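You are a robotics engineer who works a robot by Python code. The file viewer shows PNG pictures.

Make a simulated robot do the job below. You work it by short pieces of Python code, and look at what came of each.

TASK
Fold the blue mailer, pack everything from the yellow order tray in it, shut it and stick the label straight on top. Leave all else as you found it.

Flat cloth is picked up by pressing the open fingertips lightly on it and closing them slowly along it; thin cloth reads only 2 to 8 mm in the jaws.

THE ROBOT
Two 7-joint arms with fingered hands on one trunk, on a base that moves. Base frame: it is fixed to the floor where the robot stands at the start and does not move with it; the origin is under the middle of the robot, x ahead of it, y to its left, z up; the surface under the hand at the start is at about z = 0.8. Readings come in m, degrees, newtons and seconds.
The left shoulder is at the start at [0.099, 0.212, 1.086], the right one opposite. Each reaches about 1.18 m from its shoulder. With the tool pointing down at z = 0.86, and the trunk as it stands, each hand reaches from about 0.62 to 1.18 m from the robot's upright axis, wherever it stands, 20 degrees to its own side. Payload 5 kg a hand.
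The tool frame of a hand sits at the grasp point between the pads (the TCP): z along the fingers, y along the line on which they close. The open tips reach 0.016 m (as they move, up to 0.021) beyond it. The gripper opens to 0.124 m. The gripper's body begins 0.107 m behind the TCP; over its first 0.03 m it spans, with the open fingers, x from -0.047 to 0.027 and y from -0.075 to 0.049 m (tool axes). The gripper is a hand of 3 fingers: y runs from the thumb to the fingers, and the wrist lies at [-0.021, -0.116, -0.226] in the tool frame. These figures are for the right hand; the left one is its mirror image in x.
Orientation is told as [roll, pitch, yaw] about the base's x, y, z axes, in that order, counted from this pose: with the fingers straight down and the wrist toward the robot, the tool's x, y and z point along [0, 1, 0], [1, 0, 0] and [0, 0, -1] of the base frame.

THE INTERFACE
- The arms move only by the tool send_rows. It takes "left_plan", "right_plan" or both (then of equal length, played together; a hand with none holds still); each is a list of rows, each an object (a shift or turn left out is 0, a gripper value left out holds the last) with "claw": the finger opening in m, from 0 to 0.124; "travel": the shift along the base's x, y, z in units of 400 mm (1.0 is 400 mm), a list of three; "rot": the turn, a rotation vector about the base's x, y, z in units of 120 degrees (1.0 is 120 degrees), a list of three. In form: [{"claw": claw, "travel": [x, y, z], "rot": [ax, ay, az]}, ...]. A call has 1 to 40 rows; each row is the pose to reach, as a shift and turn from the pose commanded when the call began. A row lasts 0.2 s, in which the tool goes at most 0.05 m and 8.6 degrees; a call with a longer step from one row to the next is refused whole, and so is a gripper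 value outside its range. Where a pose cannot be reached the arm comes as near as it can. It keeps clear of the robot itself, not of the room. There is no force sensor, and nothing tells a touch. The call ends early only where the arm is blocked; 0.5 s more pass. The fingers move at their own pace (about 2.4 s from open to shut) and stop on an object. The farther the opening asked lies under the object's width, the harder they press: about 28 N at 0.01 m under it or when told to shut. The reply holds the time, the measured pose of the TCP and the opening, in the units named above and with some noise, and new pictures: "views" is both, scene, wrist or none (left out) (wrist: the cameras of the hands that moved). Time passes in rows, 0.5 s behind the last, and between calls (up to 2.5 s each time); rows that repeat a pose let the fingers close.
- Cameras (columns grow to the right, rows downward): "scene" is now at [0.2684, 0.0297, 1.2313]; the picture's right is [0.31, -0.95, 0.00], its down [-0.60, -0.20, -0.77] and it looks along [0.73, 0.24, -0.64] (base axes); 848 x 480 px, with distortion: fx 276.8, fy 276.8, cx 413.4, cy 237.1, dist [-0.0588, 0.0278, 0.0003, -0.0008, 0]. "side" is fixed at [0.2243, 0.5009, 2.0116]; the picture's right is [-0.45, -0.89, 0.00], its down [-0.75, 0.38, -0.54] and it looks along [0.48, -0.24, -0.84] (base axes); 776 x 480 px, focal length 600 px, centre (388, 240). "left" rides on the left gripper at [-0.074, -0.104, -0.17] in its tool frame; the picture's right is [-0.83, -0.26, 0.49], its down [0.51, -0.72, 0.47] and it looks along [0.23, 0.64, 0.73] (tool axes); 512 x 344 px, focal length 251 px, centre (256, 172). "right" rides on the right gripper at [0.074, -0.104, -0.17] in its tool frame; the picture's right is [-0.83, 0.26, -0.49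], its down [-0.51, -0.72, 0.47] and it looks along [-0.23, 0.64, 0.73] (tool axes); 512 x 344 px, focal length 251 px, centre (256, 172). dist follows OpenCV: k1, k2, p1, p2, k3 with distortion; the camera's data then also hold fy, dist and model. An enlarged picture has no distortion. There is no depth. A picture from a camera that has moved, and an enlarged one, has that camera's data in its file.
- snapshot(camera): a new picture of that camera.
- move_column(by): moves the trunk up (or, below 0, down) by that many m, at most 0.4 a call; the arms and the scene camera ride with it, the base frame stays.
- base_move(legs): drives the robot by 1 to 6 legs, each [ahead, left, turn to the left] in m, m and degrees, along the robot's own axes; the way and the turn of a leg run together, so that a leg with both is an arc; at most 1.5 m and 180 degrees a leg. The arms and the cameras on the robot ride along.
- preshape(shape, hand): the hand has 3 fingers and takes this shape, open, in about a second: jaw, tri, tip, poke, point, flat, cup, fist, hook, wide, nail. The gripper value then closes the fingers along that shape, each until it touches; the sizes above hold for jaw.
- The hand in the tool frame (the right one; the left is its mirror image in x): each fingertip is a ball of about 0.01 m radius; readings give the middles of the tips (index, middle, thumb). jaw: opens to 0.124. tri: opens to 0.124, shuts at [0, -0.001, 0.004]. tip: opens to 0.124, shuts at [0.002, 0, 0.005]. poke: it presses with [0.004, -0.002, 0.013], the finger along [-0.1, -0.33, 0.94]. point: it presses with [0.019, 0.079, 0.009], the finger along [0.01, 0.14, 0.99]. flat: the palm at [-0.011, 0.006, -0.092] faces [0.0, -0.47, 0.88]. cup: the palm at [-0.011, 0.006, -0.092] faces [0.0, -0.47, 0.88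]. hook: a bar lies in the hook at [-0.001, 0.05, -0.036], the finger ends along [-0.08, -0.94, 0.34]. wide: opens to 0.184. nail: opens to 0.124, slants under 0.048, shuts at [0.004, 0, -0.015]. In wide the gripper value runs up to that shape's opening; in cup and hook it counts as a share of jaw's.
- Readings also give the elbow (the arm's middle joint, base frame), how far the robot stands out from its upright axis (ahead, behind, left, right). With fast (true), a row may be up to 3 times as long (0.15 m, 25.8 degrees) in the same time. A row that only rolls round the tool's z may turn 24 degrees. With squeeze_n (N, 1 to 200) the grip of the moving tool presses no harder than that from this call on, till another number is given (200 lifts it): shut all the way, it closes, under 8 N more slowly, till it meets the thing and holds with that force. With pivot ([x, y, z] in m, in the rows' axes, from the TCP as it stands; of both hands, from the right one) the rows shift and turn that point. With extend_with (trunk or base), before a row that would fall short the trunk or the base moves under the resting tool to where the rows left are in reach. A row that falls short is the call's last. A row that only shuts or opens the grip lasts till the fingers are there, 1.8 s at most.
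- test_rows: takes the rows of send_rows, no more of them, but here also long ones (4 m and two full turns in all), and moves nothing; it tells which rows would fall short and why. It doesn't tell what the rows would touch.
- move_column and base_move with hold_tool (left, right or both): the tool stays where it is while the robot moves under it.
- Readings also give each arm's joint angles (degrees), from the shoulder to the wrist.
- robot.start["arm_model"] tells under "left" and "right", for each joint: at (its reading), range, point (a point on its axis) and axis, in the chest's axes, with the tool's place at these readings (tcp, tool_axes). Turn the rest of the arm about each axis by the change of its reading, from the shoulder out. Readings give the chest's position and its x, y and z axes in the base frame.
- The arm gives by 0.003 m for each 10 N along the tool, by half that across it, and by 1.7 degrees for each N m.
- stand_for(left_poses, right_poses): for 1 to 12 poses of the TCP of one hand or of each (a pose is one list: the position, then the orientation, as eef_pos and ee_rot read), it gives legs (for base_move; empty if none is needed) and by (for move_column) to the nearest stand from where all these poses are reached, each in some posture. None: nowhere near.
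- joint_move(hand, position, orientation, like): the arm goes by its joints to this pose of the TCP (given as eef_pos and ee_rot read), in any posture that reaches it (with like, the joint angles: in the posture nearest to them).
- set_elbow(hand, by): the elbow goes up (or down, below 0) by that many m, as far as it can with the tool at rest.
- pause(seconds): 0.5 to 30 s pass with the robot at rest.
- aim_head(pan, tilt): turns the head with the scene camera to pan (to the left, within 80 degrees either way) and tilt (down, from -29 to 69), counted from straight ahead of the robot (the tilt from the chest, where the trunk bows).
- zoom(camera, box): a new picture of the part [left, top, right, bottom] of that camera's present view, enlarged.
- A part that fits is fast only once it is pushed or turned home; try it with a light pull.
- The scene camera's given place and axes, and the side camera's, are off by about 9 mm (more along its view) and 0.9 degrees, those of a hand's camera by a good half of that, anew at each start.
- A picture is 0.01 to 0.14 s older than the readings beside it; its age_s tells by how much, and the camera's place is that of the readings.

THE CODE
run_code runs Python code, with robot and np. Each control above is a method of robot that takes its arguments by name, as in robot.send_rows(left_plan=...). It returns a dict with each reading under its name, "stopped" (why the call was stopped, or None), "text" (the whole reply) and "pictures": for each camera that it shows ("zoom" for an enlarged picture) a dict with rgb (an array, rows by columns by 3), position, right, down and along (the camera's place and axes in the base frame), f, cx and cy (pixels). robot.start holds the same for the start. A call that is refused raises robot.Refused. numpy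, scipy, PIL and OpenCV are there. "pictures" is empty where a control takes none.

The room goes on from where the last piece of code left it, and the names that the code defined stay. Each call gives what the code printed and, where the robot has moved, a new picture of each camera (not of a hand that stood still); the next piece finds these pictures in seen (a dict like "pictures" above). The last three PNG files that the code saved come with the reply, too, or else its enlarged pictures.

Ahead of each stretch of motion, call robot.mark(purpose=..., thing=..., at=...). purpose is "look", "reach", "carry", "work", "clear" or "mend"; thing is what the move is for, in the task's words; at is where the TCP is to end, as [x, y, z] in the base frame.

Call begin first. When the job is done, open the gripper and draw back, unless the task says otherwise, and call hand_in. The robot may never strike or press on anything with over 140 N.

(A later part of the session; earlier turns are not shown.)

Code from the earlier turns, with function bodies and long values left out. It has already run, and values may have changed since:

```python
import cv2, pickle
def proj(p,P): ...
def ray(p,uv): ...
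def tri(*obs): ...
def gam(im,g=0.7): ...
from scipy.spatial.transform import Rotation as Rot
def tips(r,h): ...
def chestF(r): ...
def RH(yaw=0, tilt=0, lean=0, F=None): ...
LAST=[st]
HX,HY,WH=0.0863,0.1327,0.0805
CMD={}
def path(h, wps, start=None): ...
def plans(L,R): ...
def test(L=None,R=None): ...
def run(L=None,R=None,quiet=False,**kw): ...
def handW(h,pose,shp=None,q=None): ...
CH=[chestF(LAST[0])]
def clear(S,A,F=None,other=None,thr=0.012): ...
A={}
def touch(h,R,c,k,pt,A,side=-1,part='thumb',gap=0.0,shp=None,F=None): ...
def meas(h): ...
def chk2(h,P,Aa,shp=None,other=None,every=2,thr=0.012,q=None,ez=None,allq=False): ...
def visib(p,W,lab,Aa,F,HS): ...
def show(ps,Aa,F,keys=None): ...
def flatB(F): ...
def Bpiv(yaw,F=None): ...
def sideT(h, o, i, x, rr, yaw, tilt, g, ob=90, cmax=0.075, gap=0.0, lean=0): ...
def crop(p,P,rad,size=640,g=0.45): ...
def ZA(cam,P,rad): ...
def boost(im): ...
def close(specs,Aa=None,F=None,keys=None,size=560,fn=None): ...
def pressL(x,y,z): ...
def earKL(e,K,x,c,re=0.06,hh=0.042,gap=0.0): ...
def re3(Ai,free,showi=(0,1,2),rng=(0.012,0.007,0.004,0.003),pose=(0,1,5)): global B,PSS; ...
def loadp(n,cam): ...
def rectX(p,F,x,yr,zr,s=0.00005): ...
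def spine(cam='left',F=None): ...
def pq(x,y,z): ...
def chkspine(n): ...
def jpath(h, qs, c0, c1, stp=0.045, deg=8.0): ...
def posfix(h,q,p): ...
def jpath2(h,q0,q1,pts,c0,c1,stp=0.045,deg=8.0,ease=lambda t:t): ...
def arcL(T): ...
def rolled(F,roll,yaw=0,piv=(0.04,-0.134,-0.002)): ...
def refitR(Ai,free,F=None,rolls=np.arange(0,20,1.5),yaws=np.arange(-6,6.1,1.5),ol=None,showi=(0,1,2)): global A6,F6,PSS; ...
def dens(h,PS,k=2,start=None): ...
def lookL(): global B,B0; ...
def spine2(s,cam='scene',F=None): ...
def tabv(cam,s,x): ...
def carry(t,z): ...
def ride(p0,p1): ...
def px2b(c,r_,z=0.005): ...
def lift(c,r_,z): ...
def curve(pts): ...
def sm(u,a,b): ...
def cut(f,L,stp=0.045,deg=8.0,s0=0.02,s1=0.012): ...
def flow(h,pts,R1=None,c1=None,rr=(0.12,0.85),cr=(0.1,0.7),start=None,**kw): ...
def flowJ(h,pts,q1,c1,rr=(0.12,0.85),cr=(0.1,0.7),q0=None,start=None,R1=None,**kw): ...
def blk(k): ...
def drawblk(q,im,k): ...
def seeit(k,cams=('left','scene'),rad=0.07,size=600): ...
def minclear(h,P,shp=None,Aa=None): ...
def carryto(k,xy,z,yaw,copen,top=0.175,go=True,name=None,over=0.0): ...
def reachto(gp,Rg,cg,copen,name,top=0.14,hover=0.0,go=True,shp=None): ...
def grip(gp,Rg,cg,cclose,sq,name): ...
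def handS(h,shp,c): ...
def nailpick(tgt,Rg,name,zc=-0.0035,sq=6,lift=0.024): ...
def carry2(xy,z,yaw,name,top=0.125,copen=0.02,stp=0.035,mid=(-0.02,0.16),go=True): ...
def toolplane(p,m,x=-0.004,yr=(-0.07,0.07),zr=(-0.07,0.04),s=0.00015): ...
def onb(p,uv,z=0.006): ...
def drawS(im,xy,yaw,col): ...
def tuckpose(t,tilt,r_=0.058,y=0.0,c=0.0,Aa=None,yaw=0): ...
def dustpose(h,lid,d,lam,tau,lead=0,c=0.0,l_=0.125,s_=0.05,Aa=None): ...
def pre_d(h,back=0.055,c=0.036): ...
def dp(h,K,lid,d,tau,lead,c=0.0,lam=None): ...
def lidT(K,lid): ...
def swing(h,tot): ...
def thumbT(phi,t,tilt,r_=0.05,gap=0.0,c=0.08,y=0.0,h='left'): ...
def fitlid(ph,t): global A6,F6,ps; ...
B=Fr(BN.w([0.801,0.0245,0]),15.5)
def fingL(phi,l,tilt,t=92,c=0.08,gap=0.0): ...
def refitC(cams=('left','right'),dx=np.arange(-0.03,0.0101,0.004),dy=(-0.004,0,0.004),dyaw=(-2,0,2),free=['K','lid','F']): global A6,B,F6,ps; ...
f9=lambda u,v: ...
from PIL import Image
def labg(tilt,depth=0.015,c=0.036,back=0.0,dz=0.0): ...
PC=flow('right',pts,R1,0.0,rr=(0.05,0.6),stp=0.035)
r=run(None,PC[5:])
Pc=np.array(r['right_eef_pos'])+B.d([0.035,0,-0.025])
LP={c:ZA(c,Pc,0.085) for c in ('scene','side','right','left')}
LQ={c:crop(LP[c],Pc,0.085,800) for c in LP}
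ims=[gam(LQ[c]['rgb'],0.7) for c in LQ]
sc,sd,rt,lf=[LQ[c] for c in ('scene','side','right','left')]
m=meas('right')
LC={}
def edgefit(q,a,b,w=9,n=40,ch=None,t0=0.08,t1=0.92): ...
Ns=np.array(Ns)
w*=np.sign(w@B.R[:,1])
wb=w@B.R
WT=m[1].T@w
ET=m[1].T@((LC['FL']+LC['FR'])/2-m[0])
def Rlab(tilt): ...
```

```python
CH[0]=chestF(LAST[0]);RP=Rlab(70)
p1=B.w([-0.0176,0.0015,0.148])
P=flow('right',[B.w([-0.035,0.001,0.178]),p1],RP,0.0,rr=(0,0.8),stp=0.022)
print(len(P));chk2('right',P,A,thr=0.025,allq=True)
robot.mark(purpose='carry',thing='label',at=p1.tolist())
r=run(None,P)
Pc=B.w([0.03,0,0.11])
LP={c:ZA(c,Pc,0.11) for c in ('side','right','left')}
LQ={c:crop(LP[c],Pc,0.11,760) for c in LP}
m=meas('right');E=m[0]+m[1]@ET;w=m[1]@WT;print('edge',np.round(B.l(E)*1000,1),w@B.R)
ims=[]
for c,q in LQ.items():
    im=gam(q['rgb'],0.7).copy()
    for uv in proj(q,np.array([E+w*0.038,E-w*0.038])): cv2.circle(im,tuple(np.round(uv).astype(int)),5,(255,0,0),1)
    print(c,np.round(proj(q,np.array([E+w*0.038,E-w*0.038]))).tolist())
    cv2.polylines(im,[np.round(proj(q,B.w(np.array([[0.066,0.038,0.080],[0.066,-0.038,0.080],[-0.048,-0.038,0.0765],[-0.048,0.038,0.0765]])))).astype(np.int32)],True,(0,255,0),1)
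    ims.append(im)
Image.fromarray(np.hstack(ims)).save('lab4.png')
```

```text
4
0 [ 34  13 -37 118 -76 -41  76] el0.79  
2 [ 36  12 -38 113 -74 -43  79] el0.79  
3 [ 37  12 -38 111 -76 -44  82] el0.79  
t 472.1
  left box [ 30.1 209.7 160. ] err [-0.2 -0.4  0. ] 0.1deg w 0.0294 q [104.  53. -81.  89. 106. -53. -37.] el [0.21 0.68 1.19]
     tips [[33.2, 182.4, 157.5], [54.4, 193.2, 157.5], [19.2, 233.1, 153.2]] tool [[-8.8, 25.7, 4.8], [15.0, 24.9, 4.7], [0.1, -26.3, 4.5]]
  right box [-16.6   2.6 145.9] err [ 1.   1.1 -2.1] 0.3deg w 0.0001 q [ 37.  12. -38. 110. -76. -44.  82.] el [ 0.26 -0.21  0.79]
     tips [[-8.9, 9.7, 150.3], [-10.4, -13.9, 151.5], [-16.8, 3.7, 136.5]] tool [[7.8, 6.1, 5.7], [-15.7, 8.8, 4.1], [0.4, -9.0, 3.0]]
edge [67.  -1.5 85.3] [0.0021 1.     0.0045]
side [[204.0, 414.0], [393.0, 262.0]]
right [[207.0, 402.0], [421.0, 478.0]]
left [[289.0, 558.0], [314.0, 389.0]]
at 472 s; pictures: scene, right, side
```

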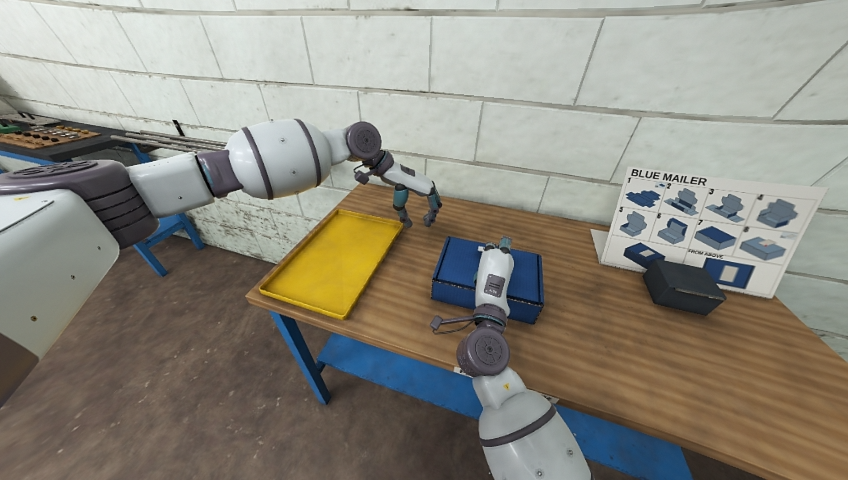

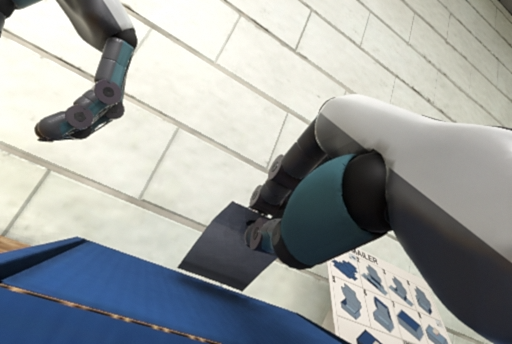

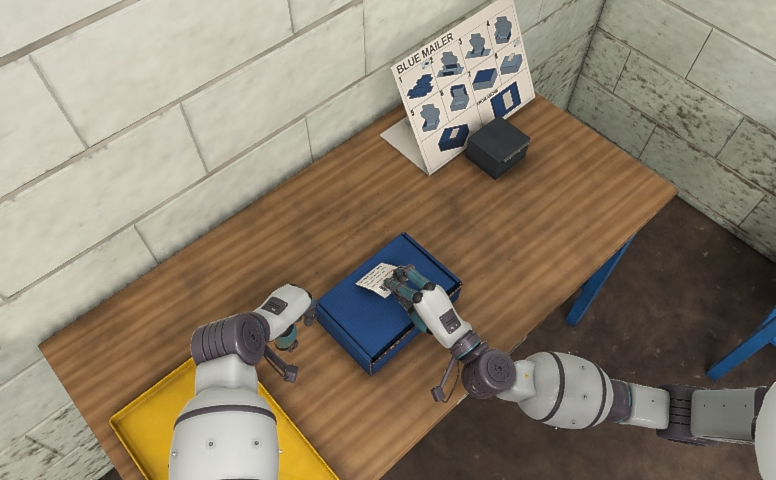

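View /workdir/runs/start0/lab4.png

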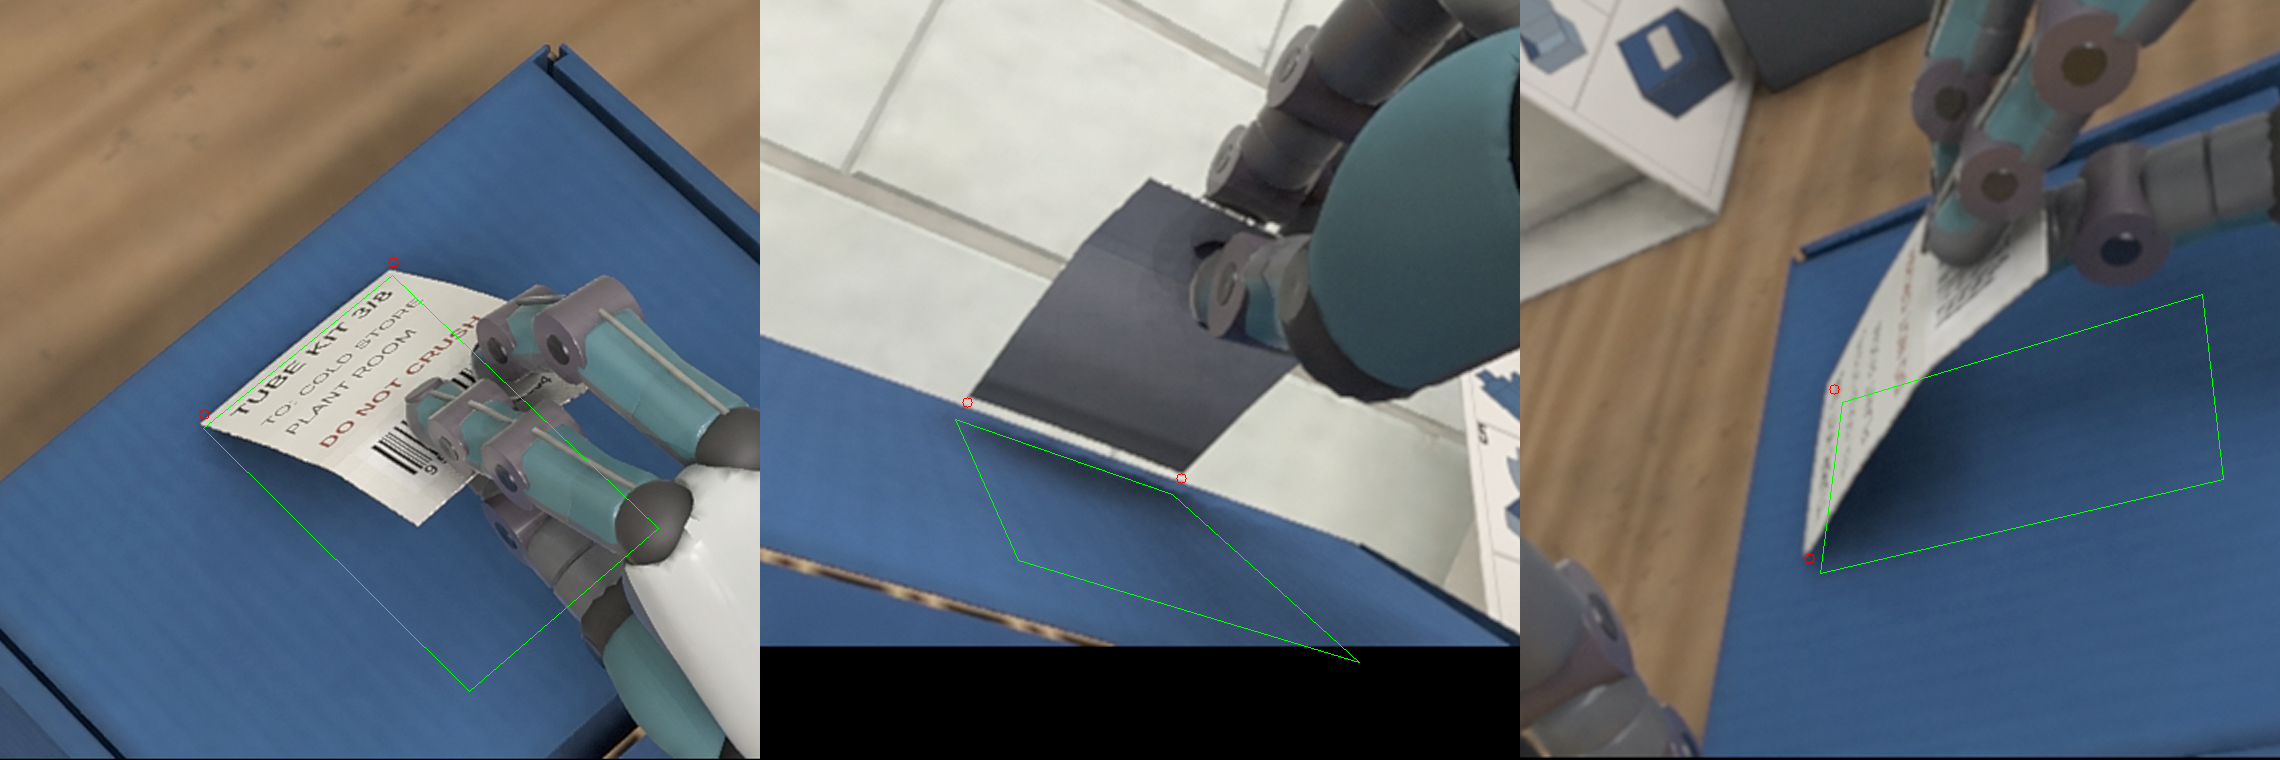

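```python
CH[0]=chestF(LAST[0])
off=np.array([1,1.1,-2.1])*1e-3
PRl=path('right',[(B.w(np.array(p)-off),RP,0.0,0.007) for p in ([-0.0178,0.004,0.1400],[-0.0205,0.004,0.132],[-0.0245,0.004,0.123],[-0.028,0.004,0.115],[-0.031,0.004,0.107])])
RLP=Rot.from_rotvec(B.R[:,1]*np.radians(-1.9)).as_matrix()@RH(-90,0,0,B)
print((RLP@np.array([1,0,0]))@B.R)
pl=B.w([0.044,0.0,0.118])
PLl=flow('left',[B.w([0.046,0.06,0.165]),B.w([0.046,0.005,0.15]),pl],RLP,0.026,rr=(0,0.6),stp=0.04)
print(len(PRl),len(PLl))
PP,n=plans(PLl,PRl)
q=None
for i in range(0,n):
    o=handW('right',PP['right'][i]);print(i,clear(handW('left',PP['left'][i]),A,other=o,thr=0.02))
chk2('left',PLl,A,allq=True,every=3);test(PLl,PRl)
```

```text
[0.9995 0.     0.0332]
9 8
0 
1 
2 
3 
4 
5 
6 
7 
8 
0 [102  50 -78  88 105 -56 -38] el1.18  
3 [101  36 -73  79 104 -69 -51] el1.16  
6 [ 99  28 -72  76  99 -68 -49] el1.13  
7 [ 97  28 -71  76  98 -68 -50] el1.12  
9 every row is in reach
left fingertips at the last pose, as now bent (base frame): [[0.784, 0.226, 0.914], [0.807, 0.233, 0.915], [0.778, 0.277, 0.915]]
right fingertips at the last pose, as now bent (base frame): [[0.714, 0.243, 0.915], [0.719, 0.22, 0.917], [0.708, 0.235, 0.902]]
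at 472 s; pictures: scene, side
```

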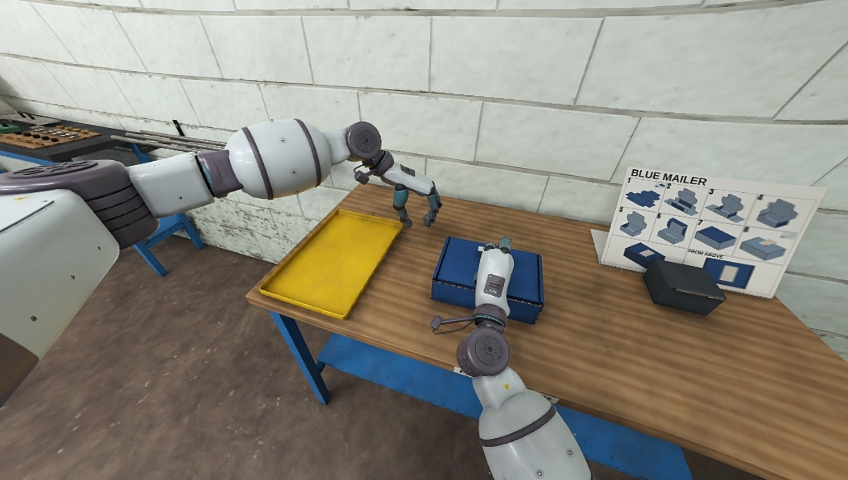

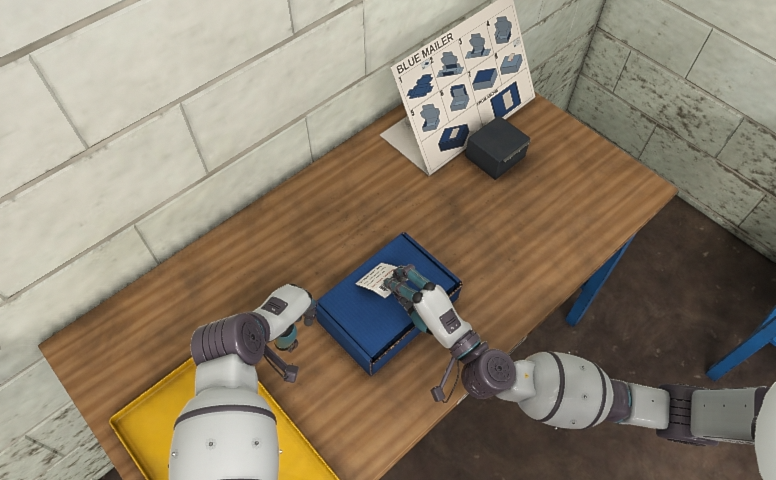

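```python
robot.mark(purpose='carry',thing='label',at=PRl[-1][0].tolist())
r=run(PLl,PRl)
def labview(name,cams=('side','right','left'),Pc=(0.015,0,0.09),rad=0.10,size=760):
    global LQ
    Pc=B.w(Pc);LQ={c:crop(ZA(c,Pc,rad),Pc,rad,size) for c in cams};ims=[]
    for c,q in LQ.items():
        im=gam(q['rgb'],0.7).copy()
        cv2.polylines(im,[np.round(proj(q,B.w(np.array([[0.066,0.038,0.080],[0.066,-0.038,0.080],[-0.048,-0.038,0.0765],[-0.048,0.038,0.0765]])))).astype(np.int32)],True,(0,255,0),1)
        ims.append(im)
    Image.fromarray(np.hstack(ims)).save(name)
labview('lab5.png')
```

```text
t 474.3
  left box [ 45.3   0.3 117.2] err [ 1.3  0.3 -0.8] 0.3deg w 0.0263 q [104.  29. -83.  75. 106. -61. -51.] el [0.37 0.55 1.17]
     tips [[37.4, -23.0, 112.1], [60.5, -22.3, 113.4], [45.3, 25.5, 113.3]] tool [[-8.1, 23.3, 4.8], [15.0, 22.7, 4.2], [0.0, -25.1, 4.0]]
  right box [-33.2   4.8 109.6] err [-1.2  1.9  0.5] 0.3deg w 0.0001 q [ 34.  13. -39. 109. -82. -44.  89.] el [ 0.25 -0.22  0.79]
     tips [[-25.5, 12.0, 114.0], [-26.9, -11.6, 115.2], [-33.4, 6.0, 100.2]] tool [[7.8, 6.1, 5.7], [-15.7, 8.8, 4.1], [0.4, -9.0, 3.0]]
at 474 s; pictures: scene, right, left, side
```

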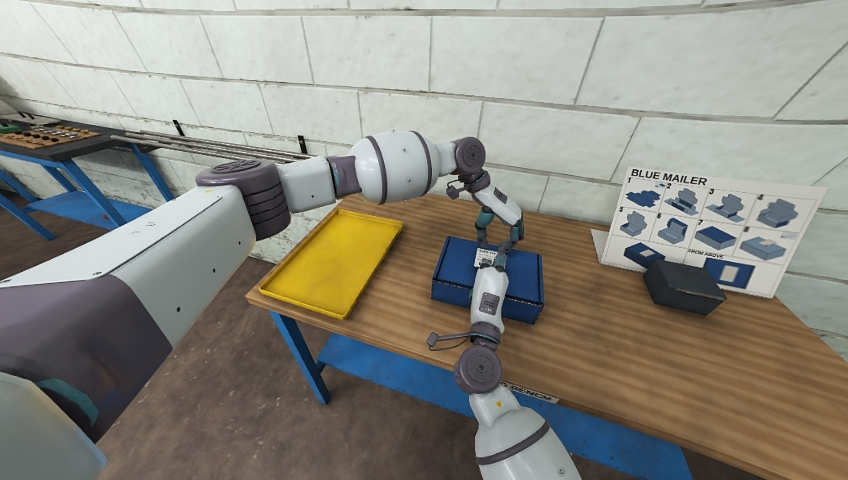

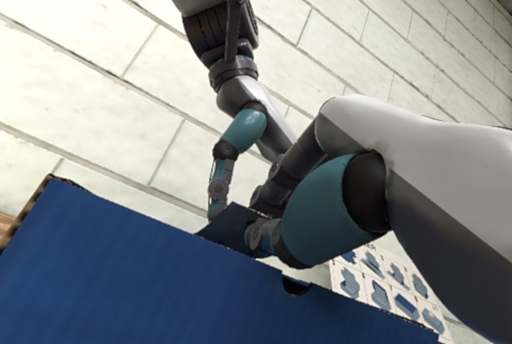

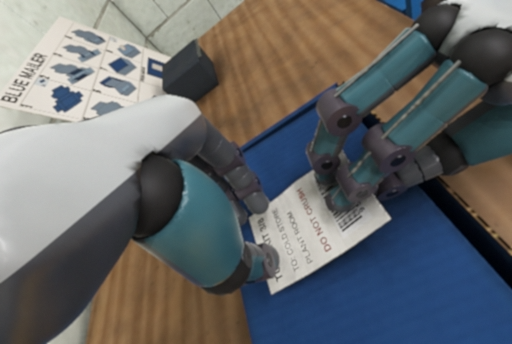

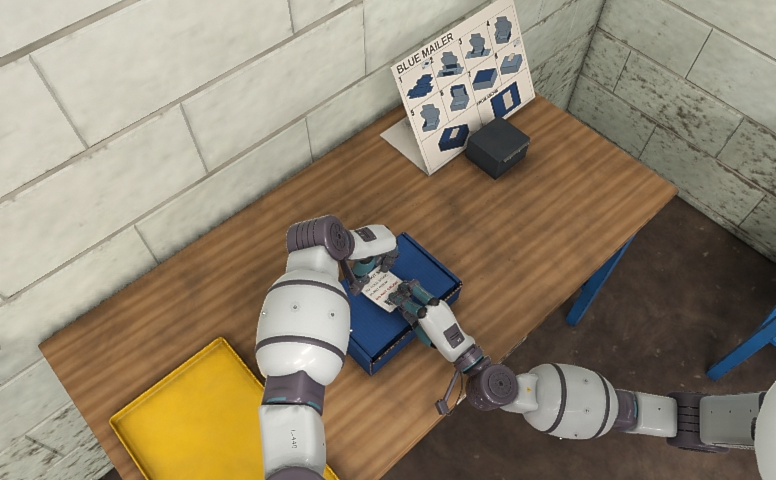

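View /workdir/runs/start0/lab5.png

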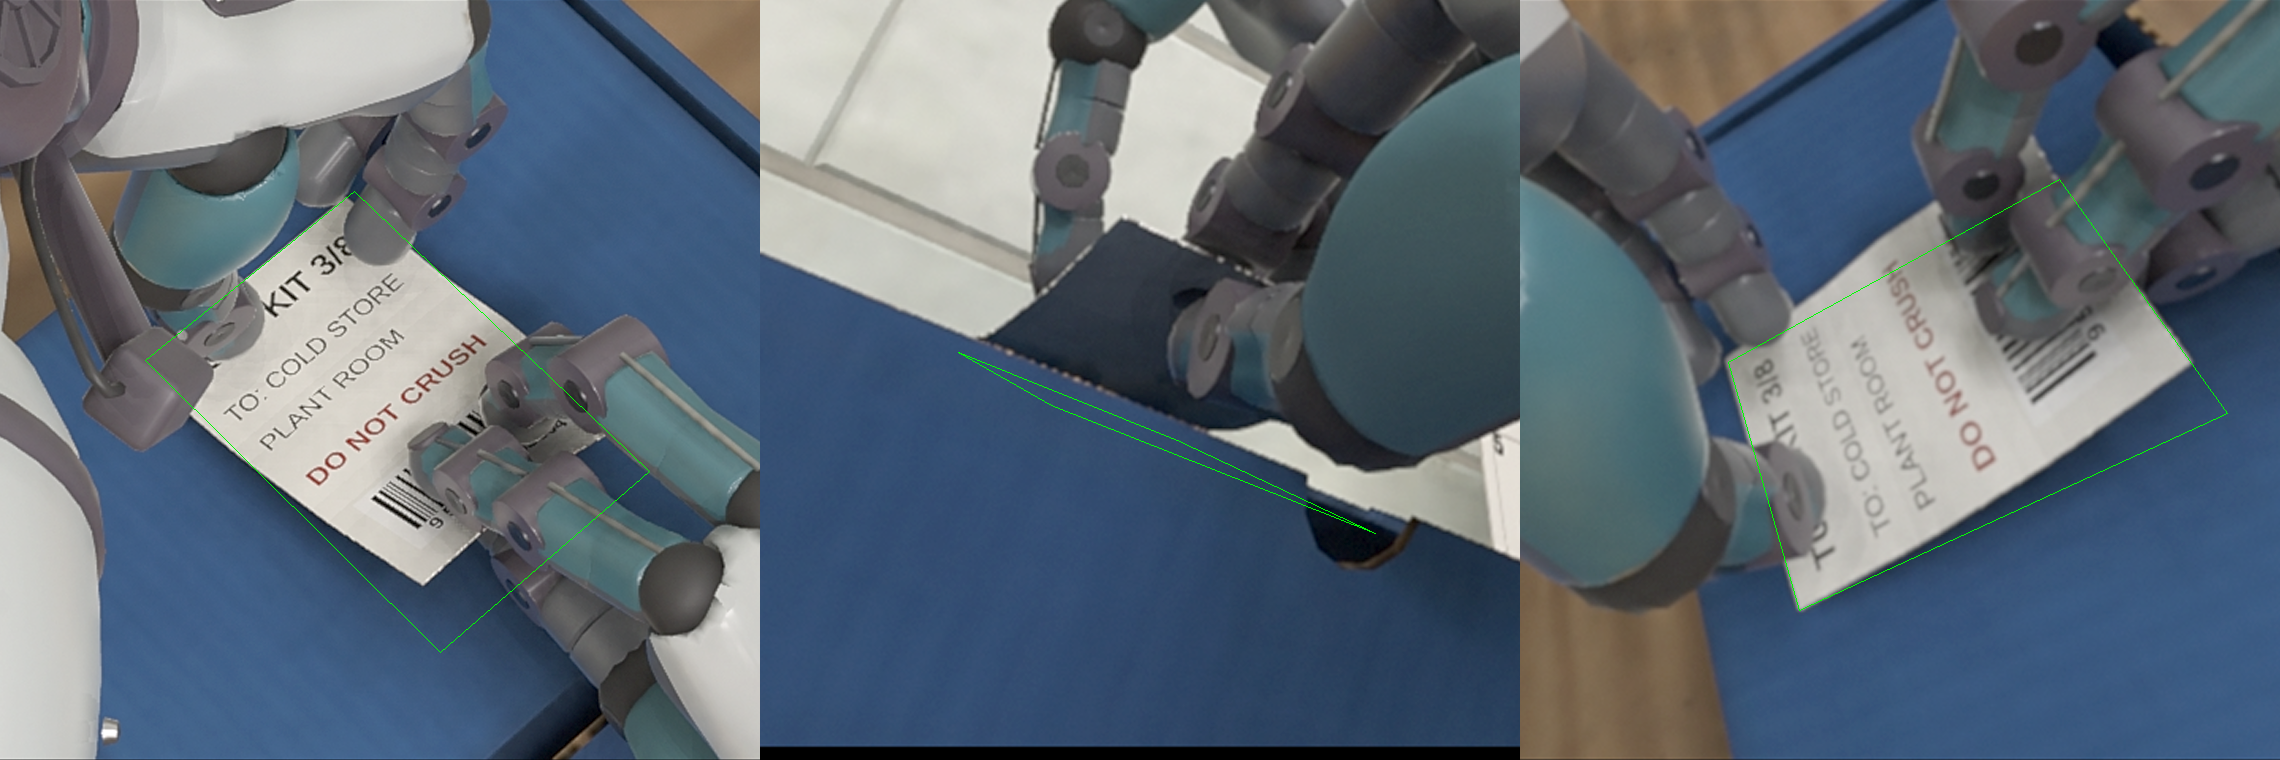

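```python
pl=B.w([0.042,0.0,0.0930])
PLl=path('left',[(B.w([0.042,0,0.102]),RLP,0.026,0.009),(pl,RLP,0.026,0.003)])
PRl=path('right',[(CMD['right'][0]+B.d([0.0025,-0.0008,-0.002]),RP,0.0,0.003)])
robot.mark(purpose='work',thing='label',at=pl.tolist())
r=run(PLl,PRl)
labview('lab6.png',cams=('side','scene','left'))
```

```text
t 476.4
  left box [45.  -1.9 96.4] err [ 3.  -1.9  3.4] 0.2deg w 0.0277 q [103.  29. -83.  75. 106. -60. -52.] el [0.36 0.55 1.15]
     tips [[36.8, -24.3, 90.5], [60.2, -24.5, 92.7], [44.6, 22.6, 93.5]] tool [[-8.5, 22.4, 5.7], [15.0, 22.7, 4.2], [-0.4, -24.5, 2.8]]
  right box [-32.2   4.4 106.3] err [-2.7  2.3 -0.8] 0.3deg w 0.0001 q [ 34.  13. -39. 108. -82. -44.  89.] el [ 0.24 -0.22  0.79]
     tips [[-24.5, 11.6, 110.7], [-26.0, -12.0, 111.9], [-32.5, 5.6, 96.9]] tool [[7.8, 6.1, 5.7], [-15.7, 8.8, 4.1], [0.4, -9.0, 3.0]]
at 476 s; pictures: scene, left, side
```

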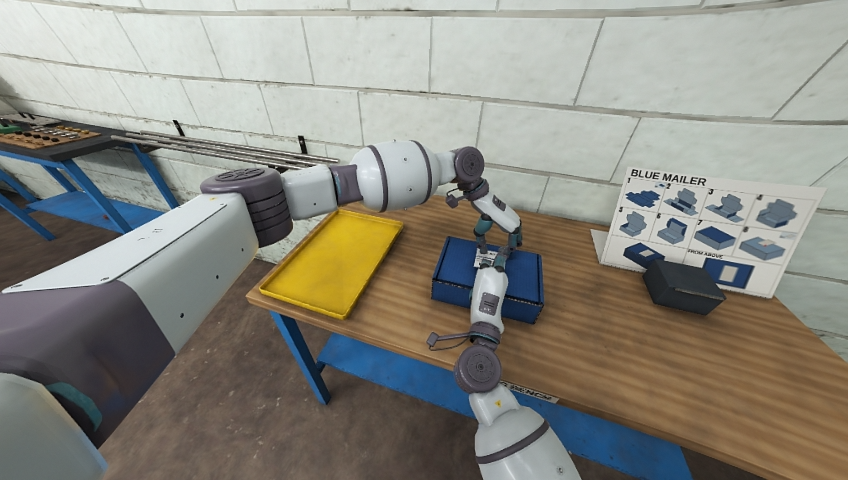

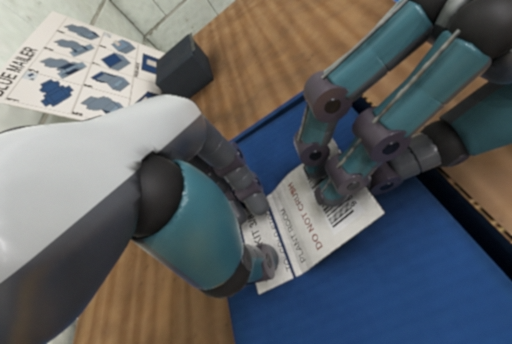

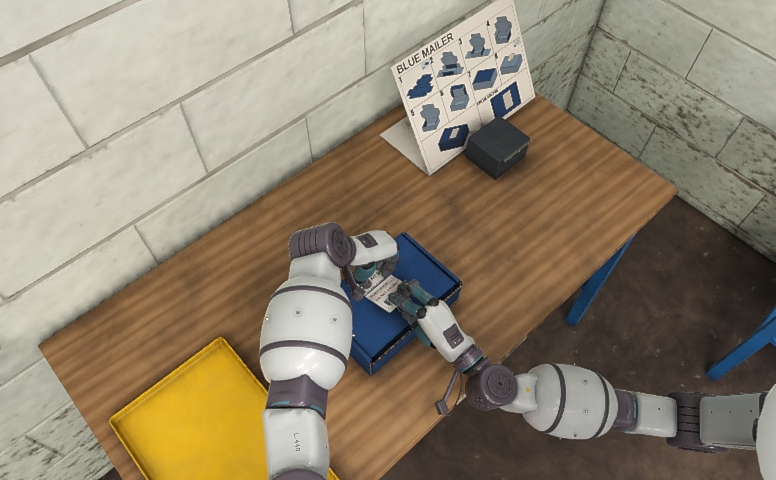

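View /workdir/runs/start0/lab6.png

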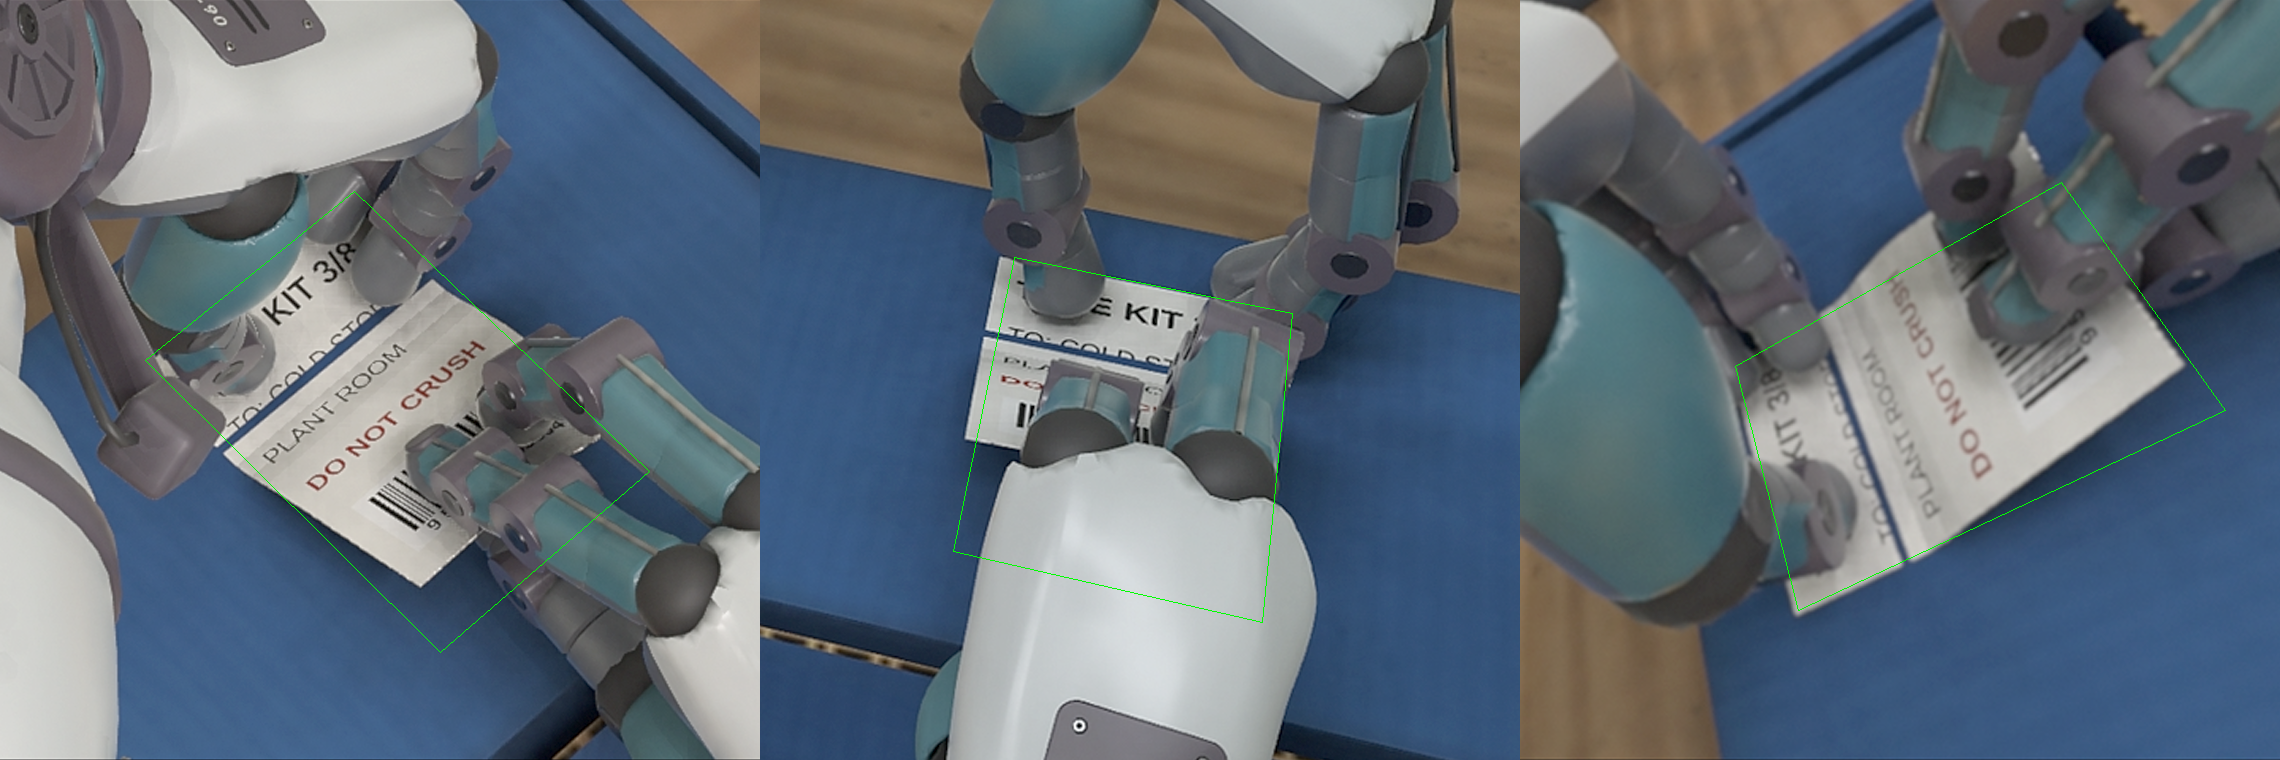

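```python
Pz=B.w([0.032,0.005,0.08])
close([('side',B.l(Pz),0.055),('left',B.l(Pz),0.055)],size=850,fn=lambda x:gam(x,0.9))
```

```text
v122.png
at 476 s; pictures: v122.png
```

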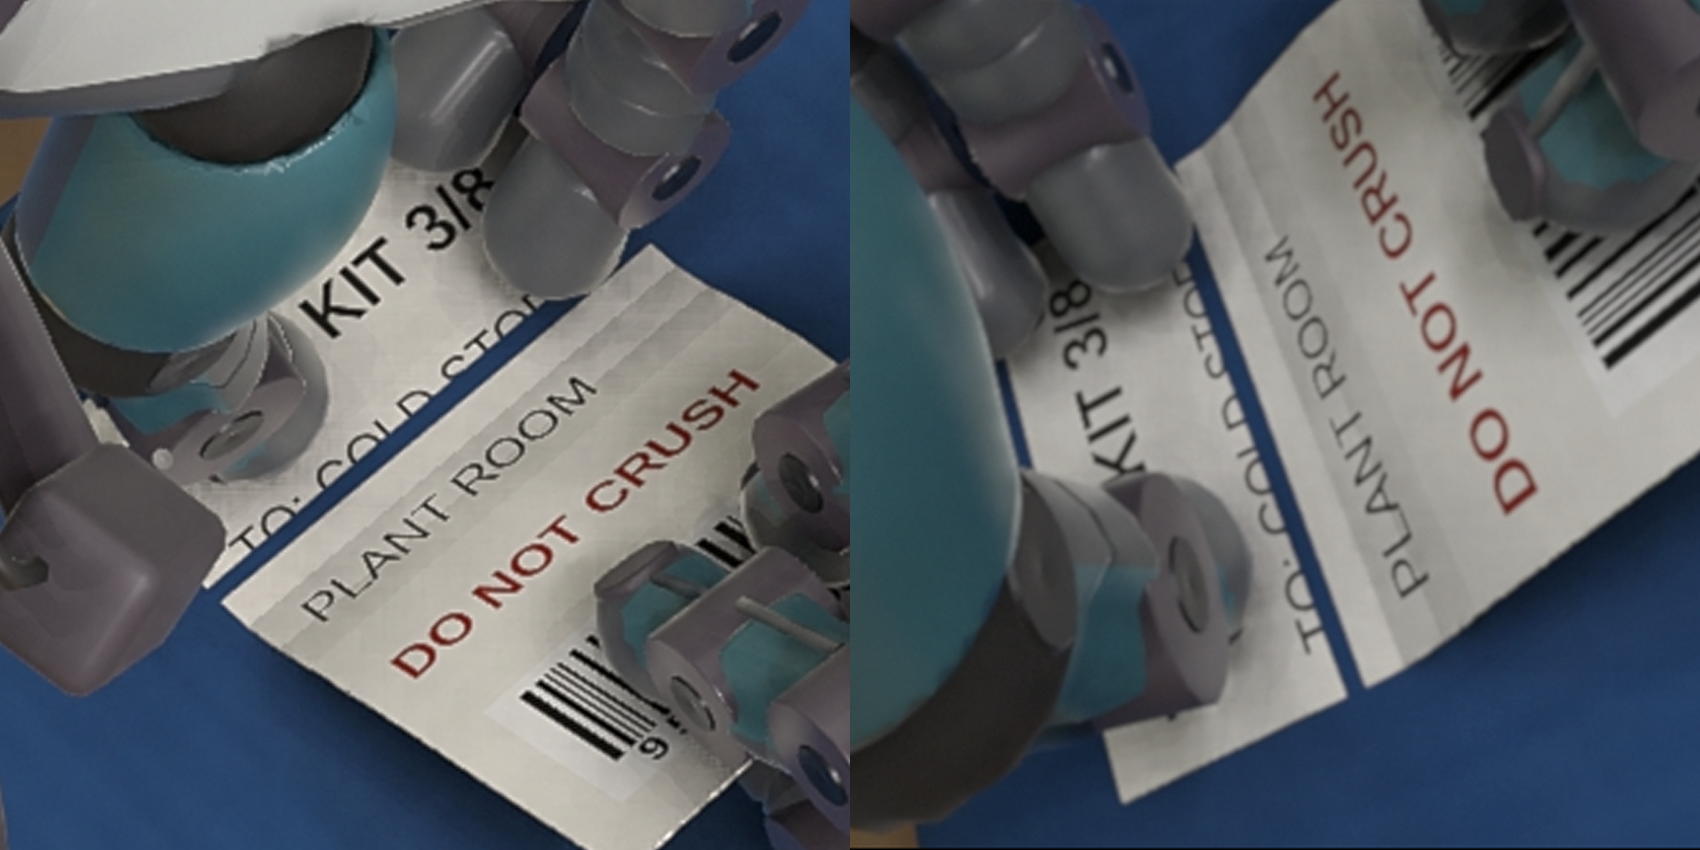

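```python
CH[0]=chestF(LAST[0])
p0=CMD['right'][0]
RB=RH(0,52,0,B)
pb=touch('right',RB,0.012,'F',(-(HX+0.060),0.008),A,side=-1,part='index+mid',gap=0.007,shp='jaw');print(B.l(pb[0]))
P1=[[p0+B.d([-0.001,0,0.001]),RP,0.006],[p0+B.d([-0.003,0,0.003]),RP,0.012]]
P2=flow('right',[p0+B.d([-0.035,0,0.004]),B.w([-0.11,0.003,0.122]),B.w([-0.145,0.003,0.095]),B.w([-0.138,0.003,0.058]),pb[0]],RB,0.012,rr=(0.15,0.85),start=P1[-1],stp=0.022)
P=P1+P2;print(len(P),[np.round(B.l(p[0])*1000).tolist() for p in P]);chk2('right',P,A,thr=0.012,every=1,other=handW('left',CMD['left']));test(None,P)
```

```text
[-0.1239 -0.0005  0.0481]
10 [[-30.0, 2.0, 108.0], [-32.0, 2.0, 110.0], [-54.0, 2.0, 111.0], [-76.0, 2.0, 114.0], [-97.0, 3.0, 118.0], [-119.0, 3.0, 114.0], [-136.0, 3.0, 100.0], [-142.0, 3.0, 80.0], [-135.0, 2.0, 60.0], [-124.0, -0.0, 48.0]]
0 [ 35  13 -40 108 -82 -45  89] el0.79  thumb-lid:7 thumb2-F:8 thumb2-lid:11
1 [ 35  14 -41 108 -81 -45  89] el0.79  thumb-lid:6 thumb2-F:8 thumb2-lid:11
2 [ 34  15 -42 111 -81 -47  88] el0.79  thumb2-F:6 thumb-F:7 thumb-lid:8 thumb-tuck:12
3 [ 32  16 -42 115 -78 -47  83] el0.79  thumb-F:8 thumb-tuck:11 thumb-lid:12
4 [ 31  16 -42 119 -71 -49  76] el0.79  thumb-F:10
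9 [ 28  19 -43 120 -58 -52  66] el0.79  mid-F:8 index-F:8
10 every row is in reach
right fingertips at the last pose, as now bent (base frame): [[0.627, 0.214, 0.851], [0.635, 0.191, 0.855], [0.619, 0.203, 0.841]]
at 476 s; pictures: scene, side
```

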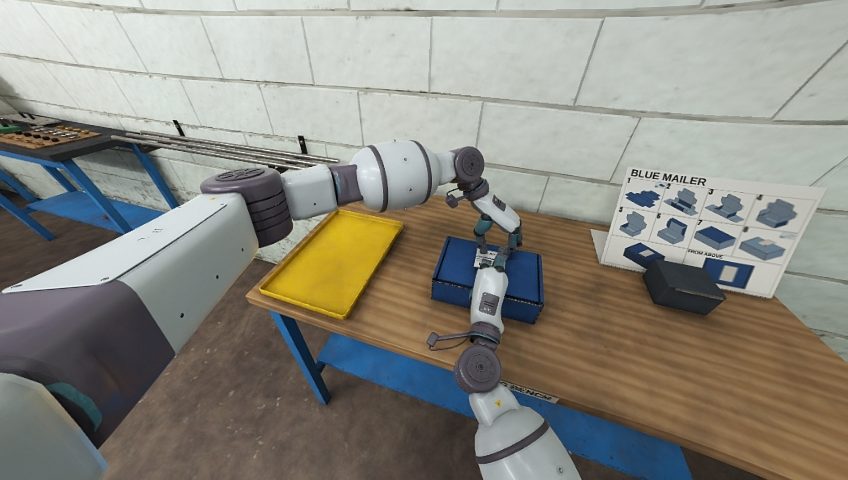

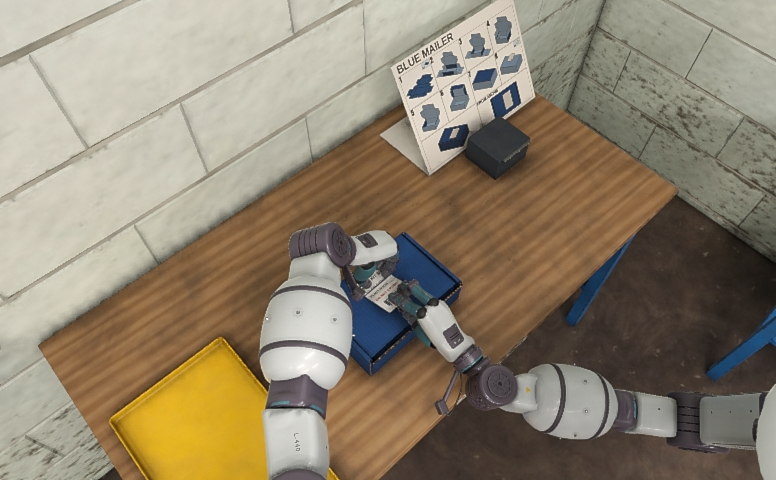

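```python
robot.mark(purpose='clear',thing='label',at=P[-1][0].tolist())
r=run(None,P1,quiet=True);print(r['right_gripper_width'],np.round(B.l(tips(r,'right'))*1000,1).tolist())
if r['right_gripper_width']>0.008:
    r=run(None,P2[:3])
labview('lab7.png',cams=('side','scene','left'))
```

```text
0.0097 [[-22.8, 12.6, 120.6], [-24.5, -11.9, 121.1], [-36.4, 6.1, 92.5]]
t 478.6
  left box [43.2 -2.  96.7] err [ 1.2 -2.   3.7] 0.2deg w 0.0266 q [103.  29. -83.  75. 105. -60. -52.] el [0.36 0.55 1.15]
     tips [[34.2, -23.1, 92.5], [58.2, -24.7, 92.2], [42.2, 20.7, 93.0]] tool [[-9.2, 21.1, 3.9], [14.8, 22.8, 5.0], [-1.0, -22.7, 3.7]]
  right box [-99.3   4.9 117.4] err [-1.8  2.2 -0.7] 0.2deg w 0.014 q [ 28.  14. -40. 119. -72. -46.  74.] el [ 0.2  -0.24  0.78]
     tips [[-87.9, 12.1, 129.2], [-88.2, -11.8, 129.4], [-103.2, 7.6, 99.4]] tool [[8.1, 15.1, 5.1], [-15.8, 16.5, 4.8], [1.7, -18.1, 4.2]]
at 479 s; pictures: scene, right, side
```

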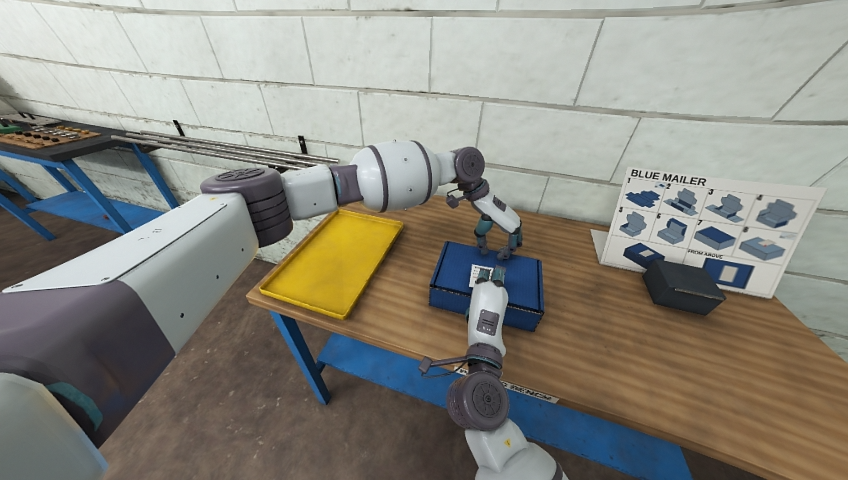

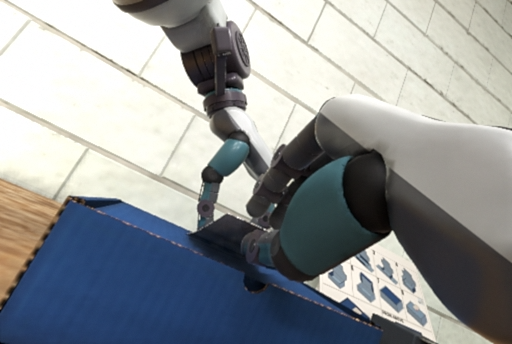

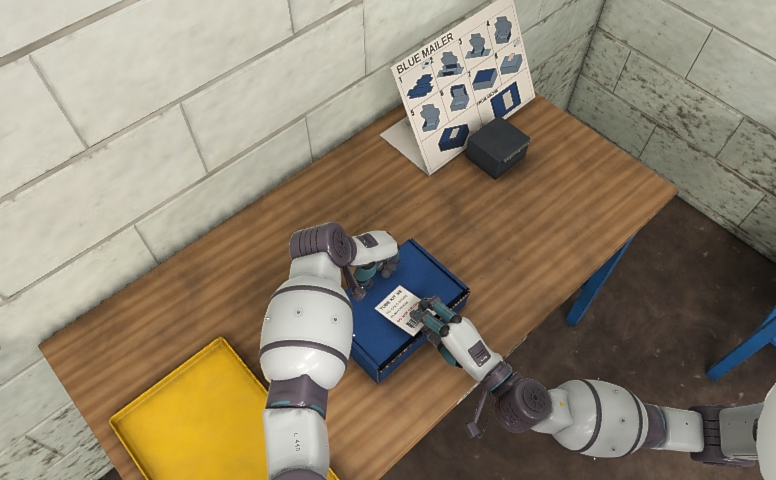

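View /workdir/runs/start0/lab7.png

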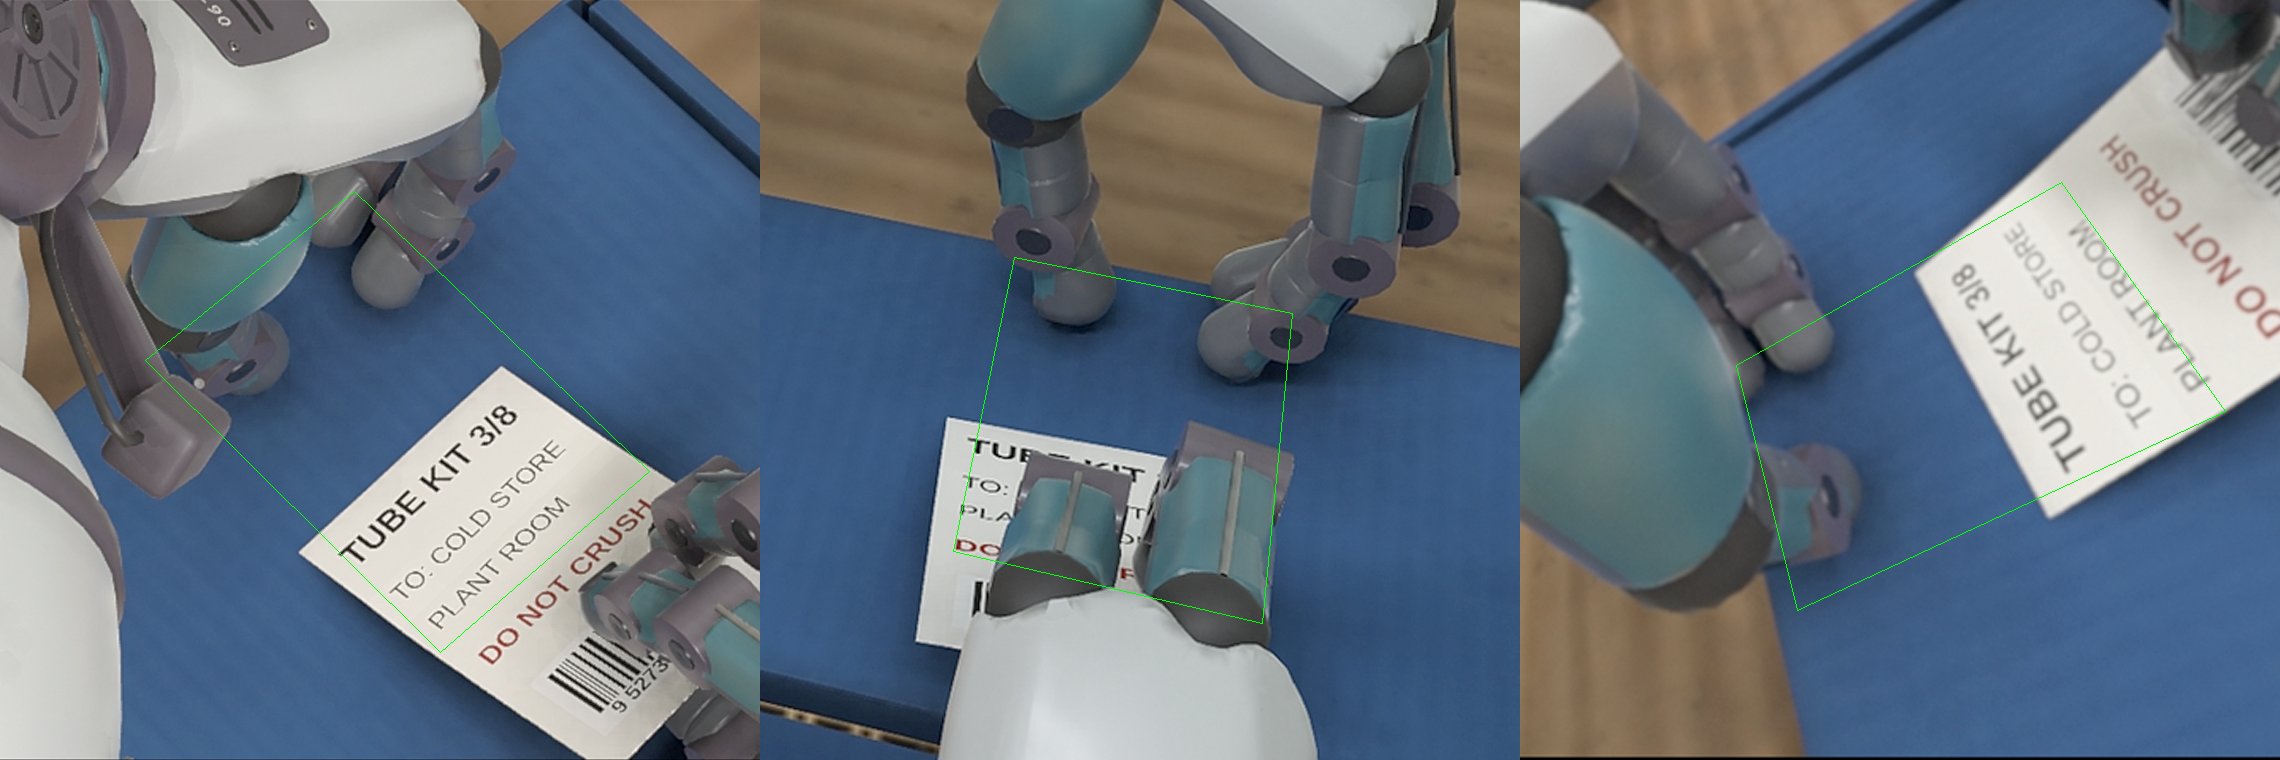

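```python
Pz=meas('right')[0]+B.d([0.01,0,-0.01])
close([('side',B.l(Pz),0.06),('right',B.l(Pz),0.05)],size=850,fn=lambda x:gam(x,0.55))
close([('left',B.l(Pz),0.07),('scene',B.l(Pz),0.07)],size=850,fn=lambda x:gam(x,0.6))
```

```text
v123.png
v124.png
at 479 s; pictures: v123.png, v124.png
```

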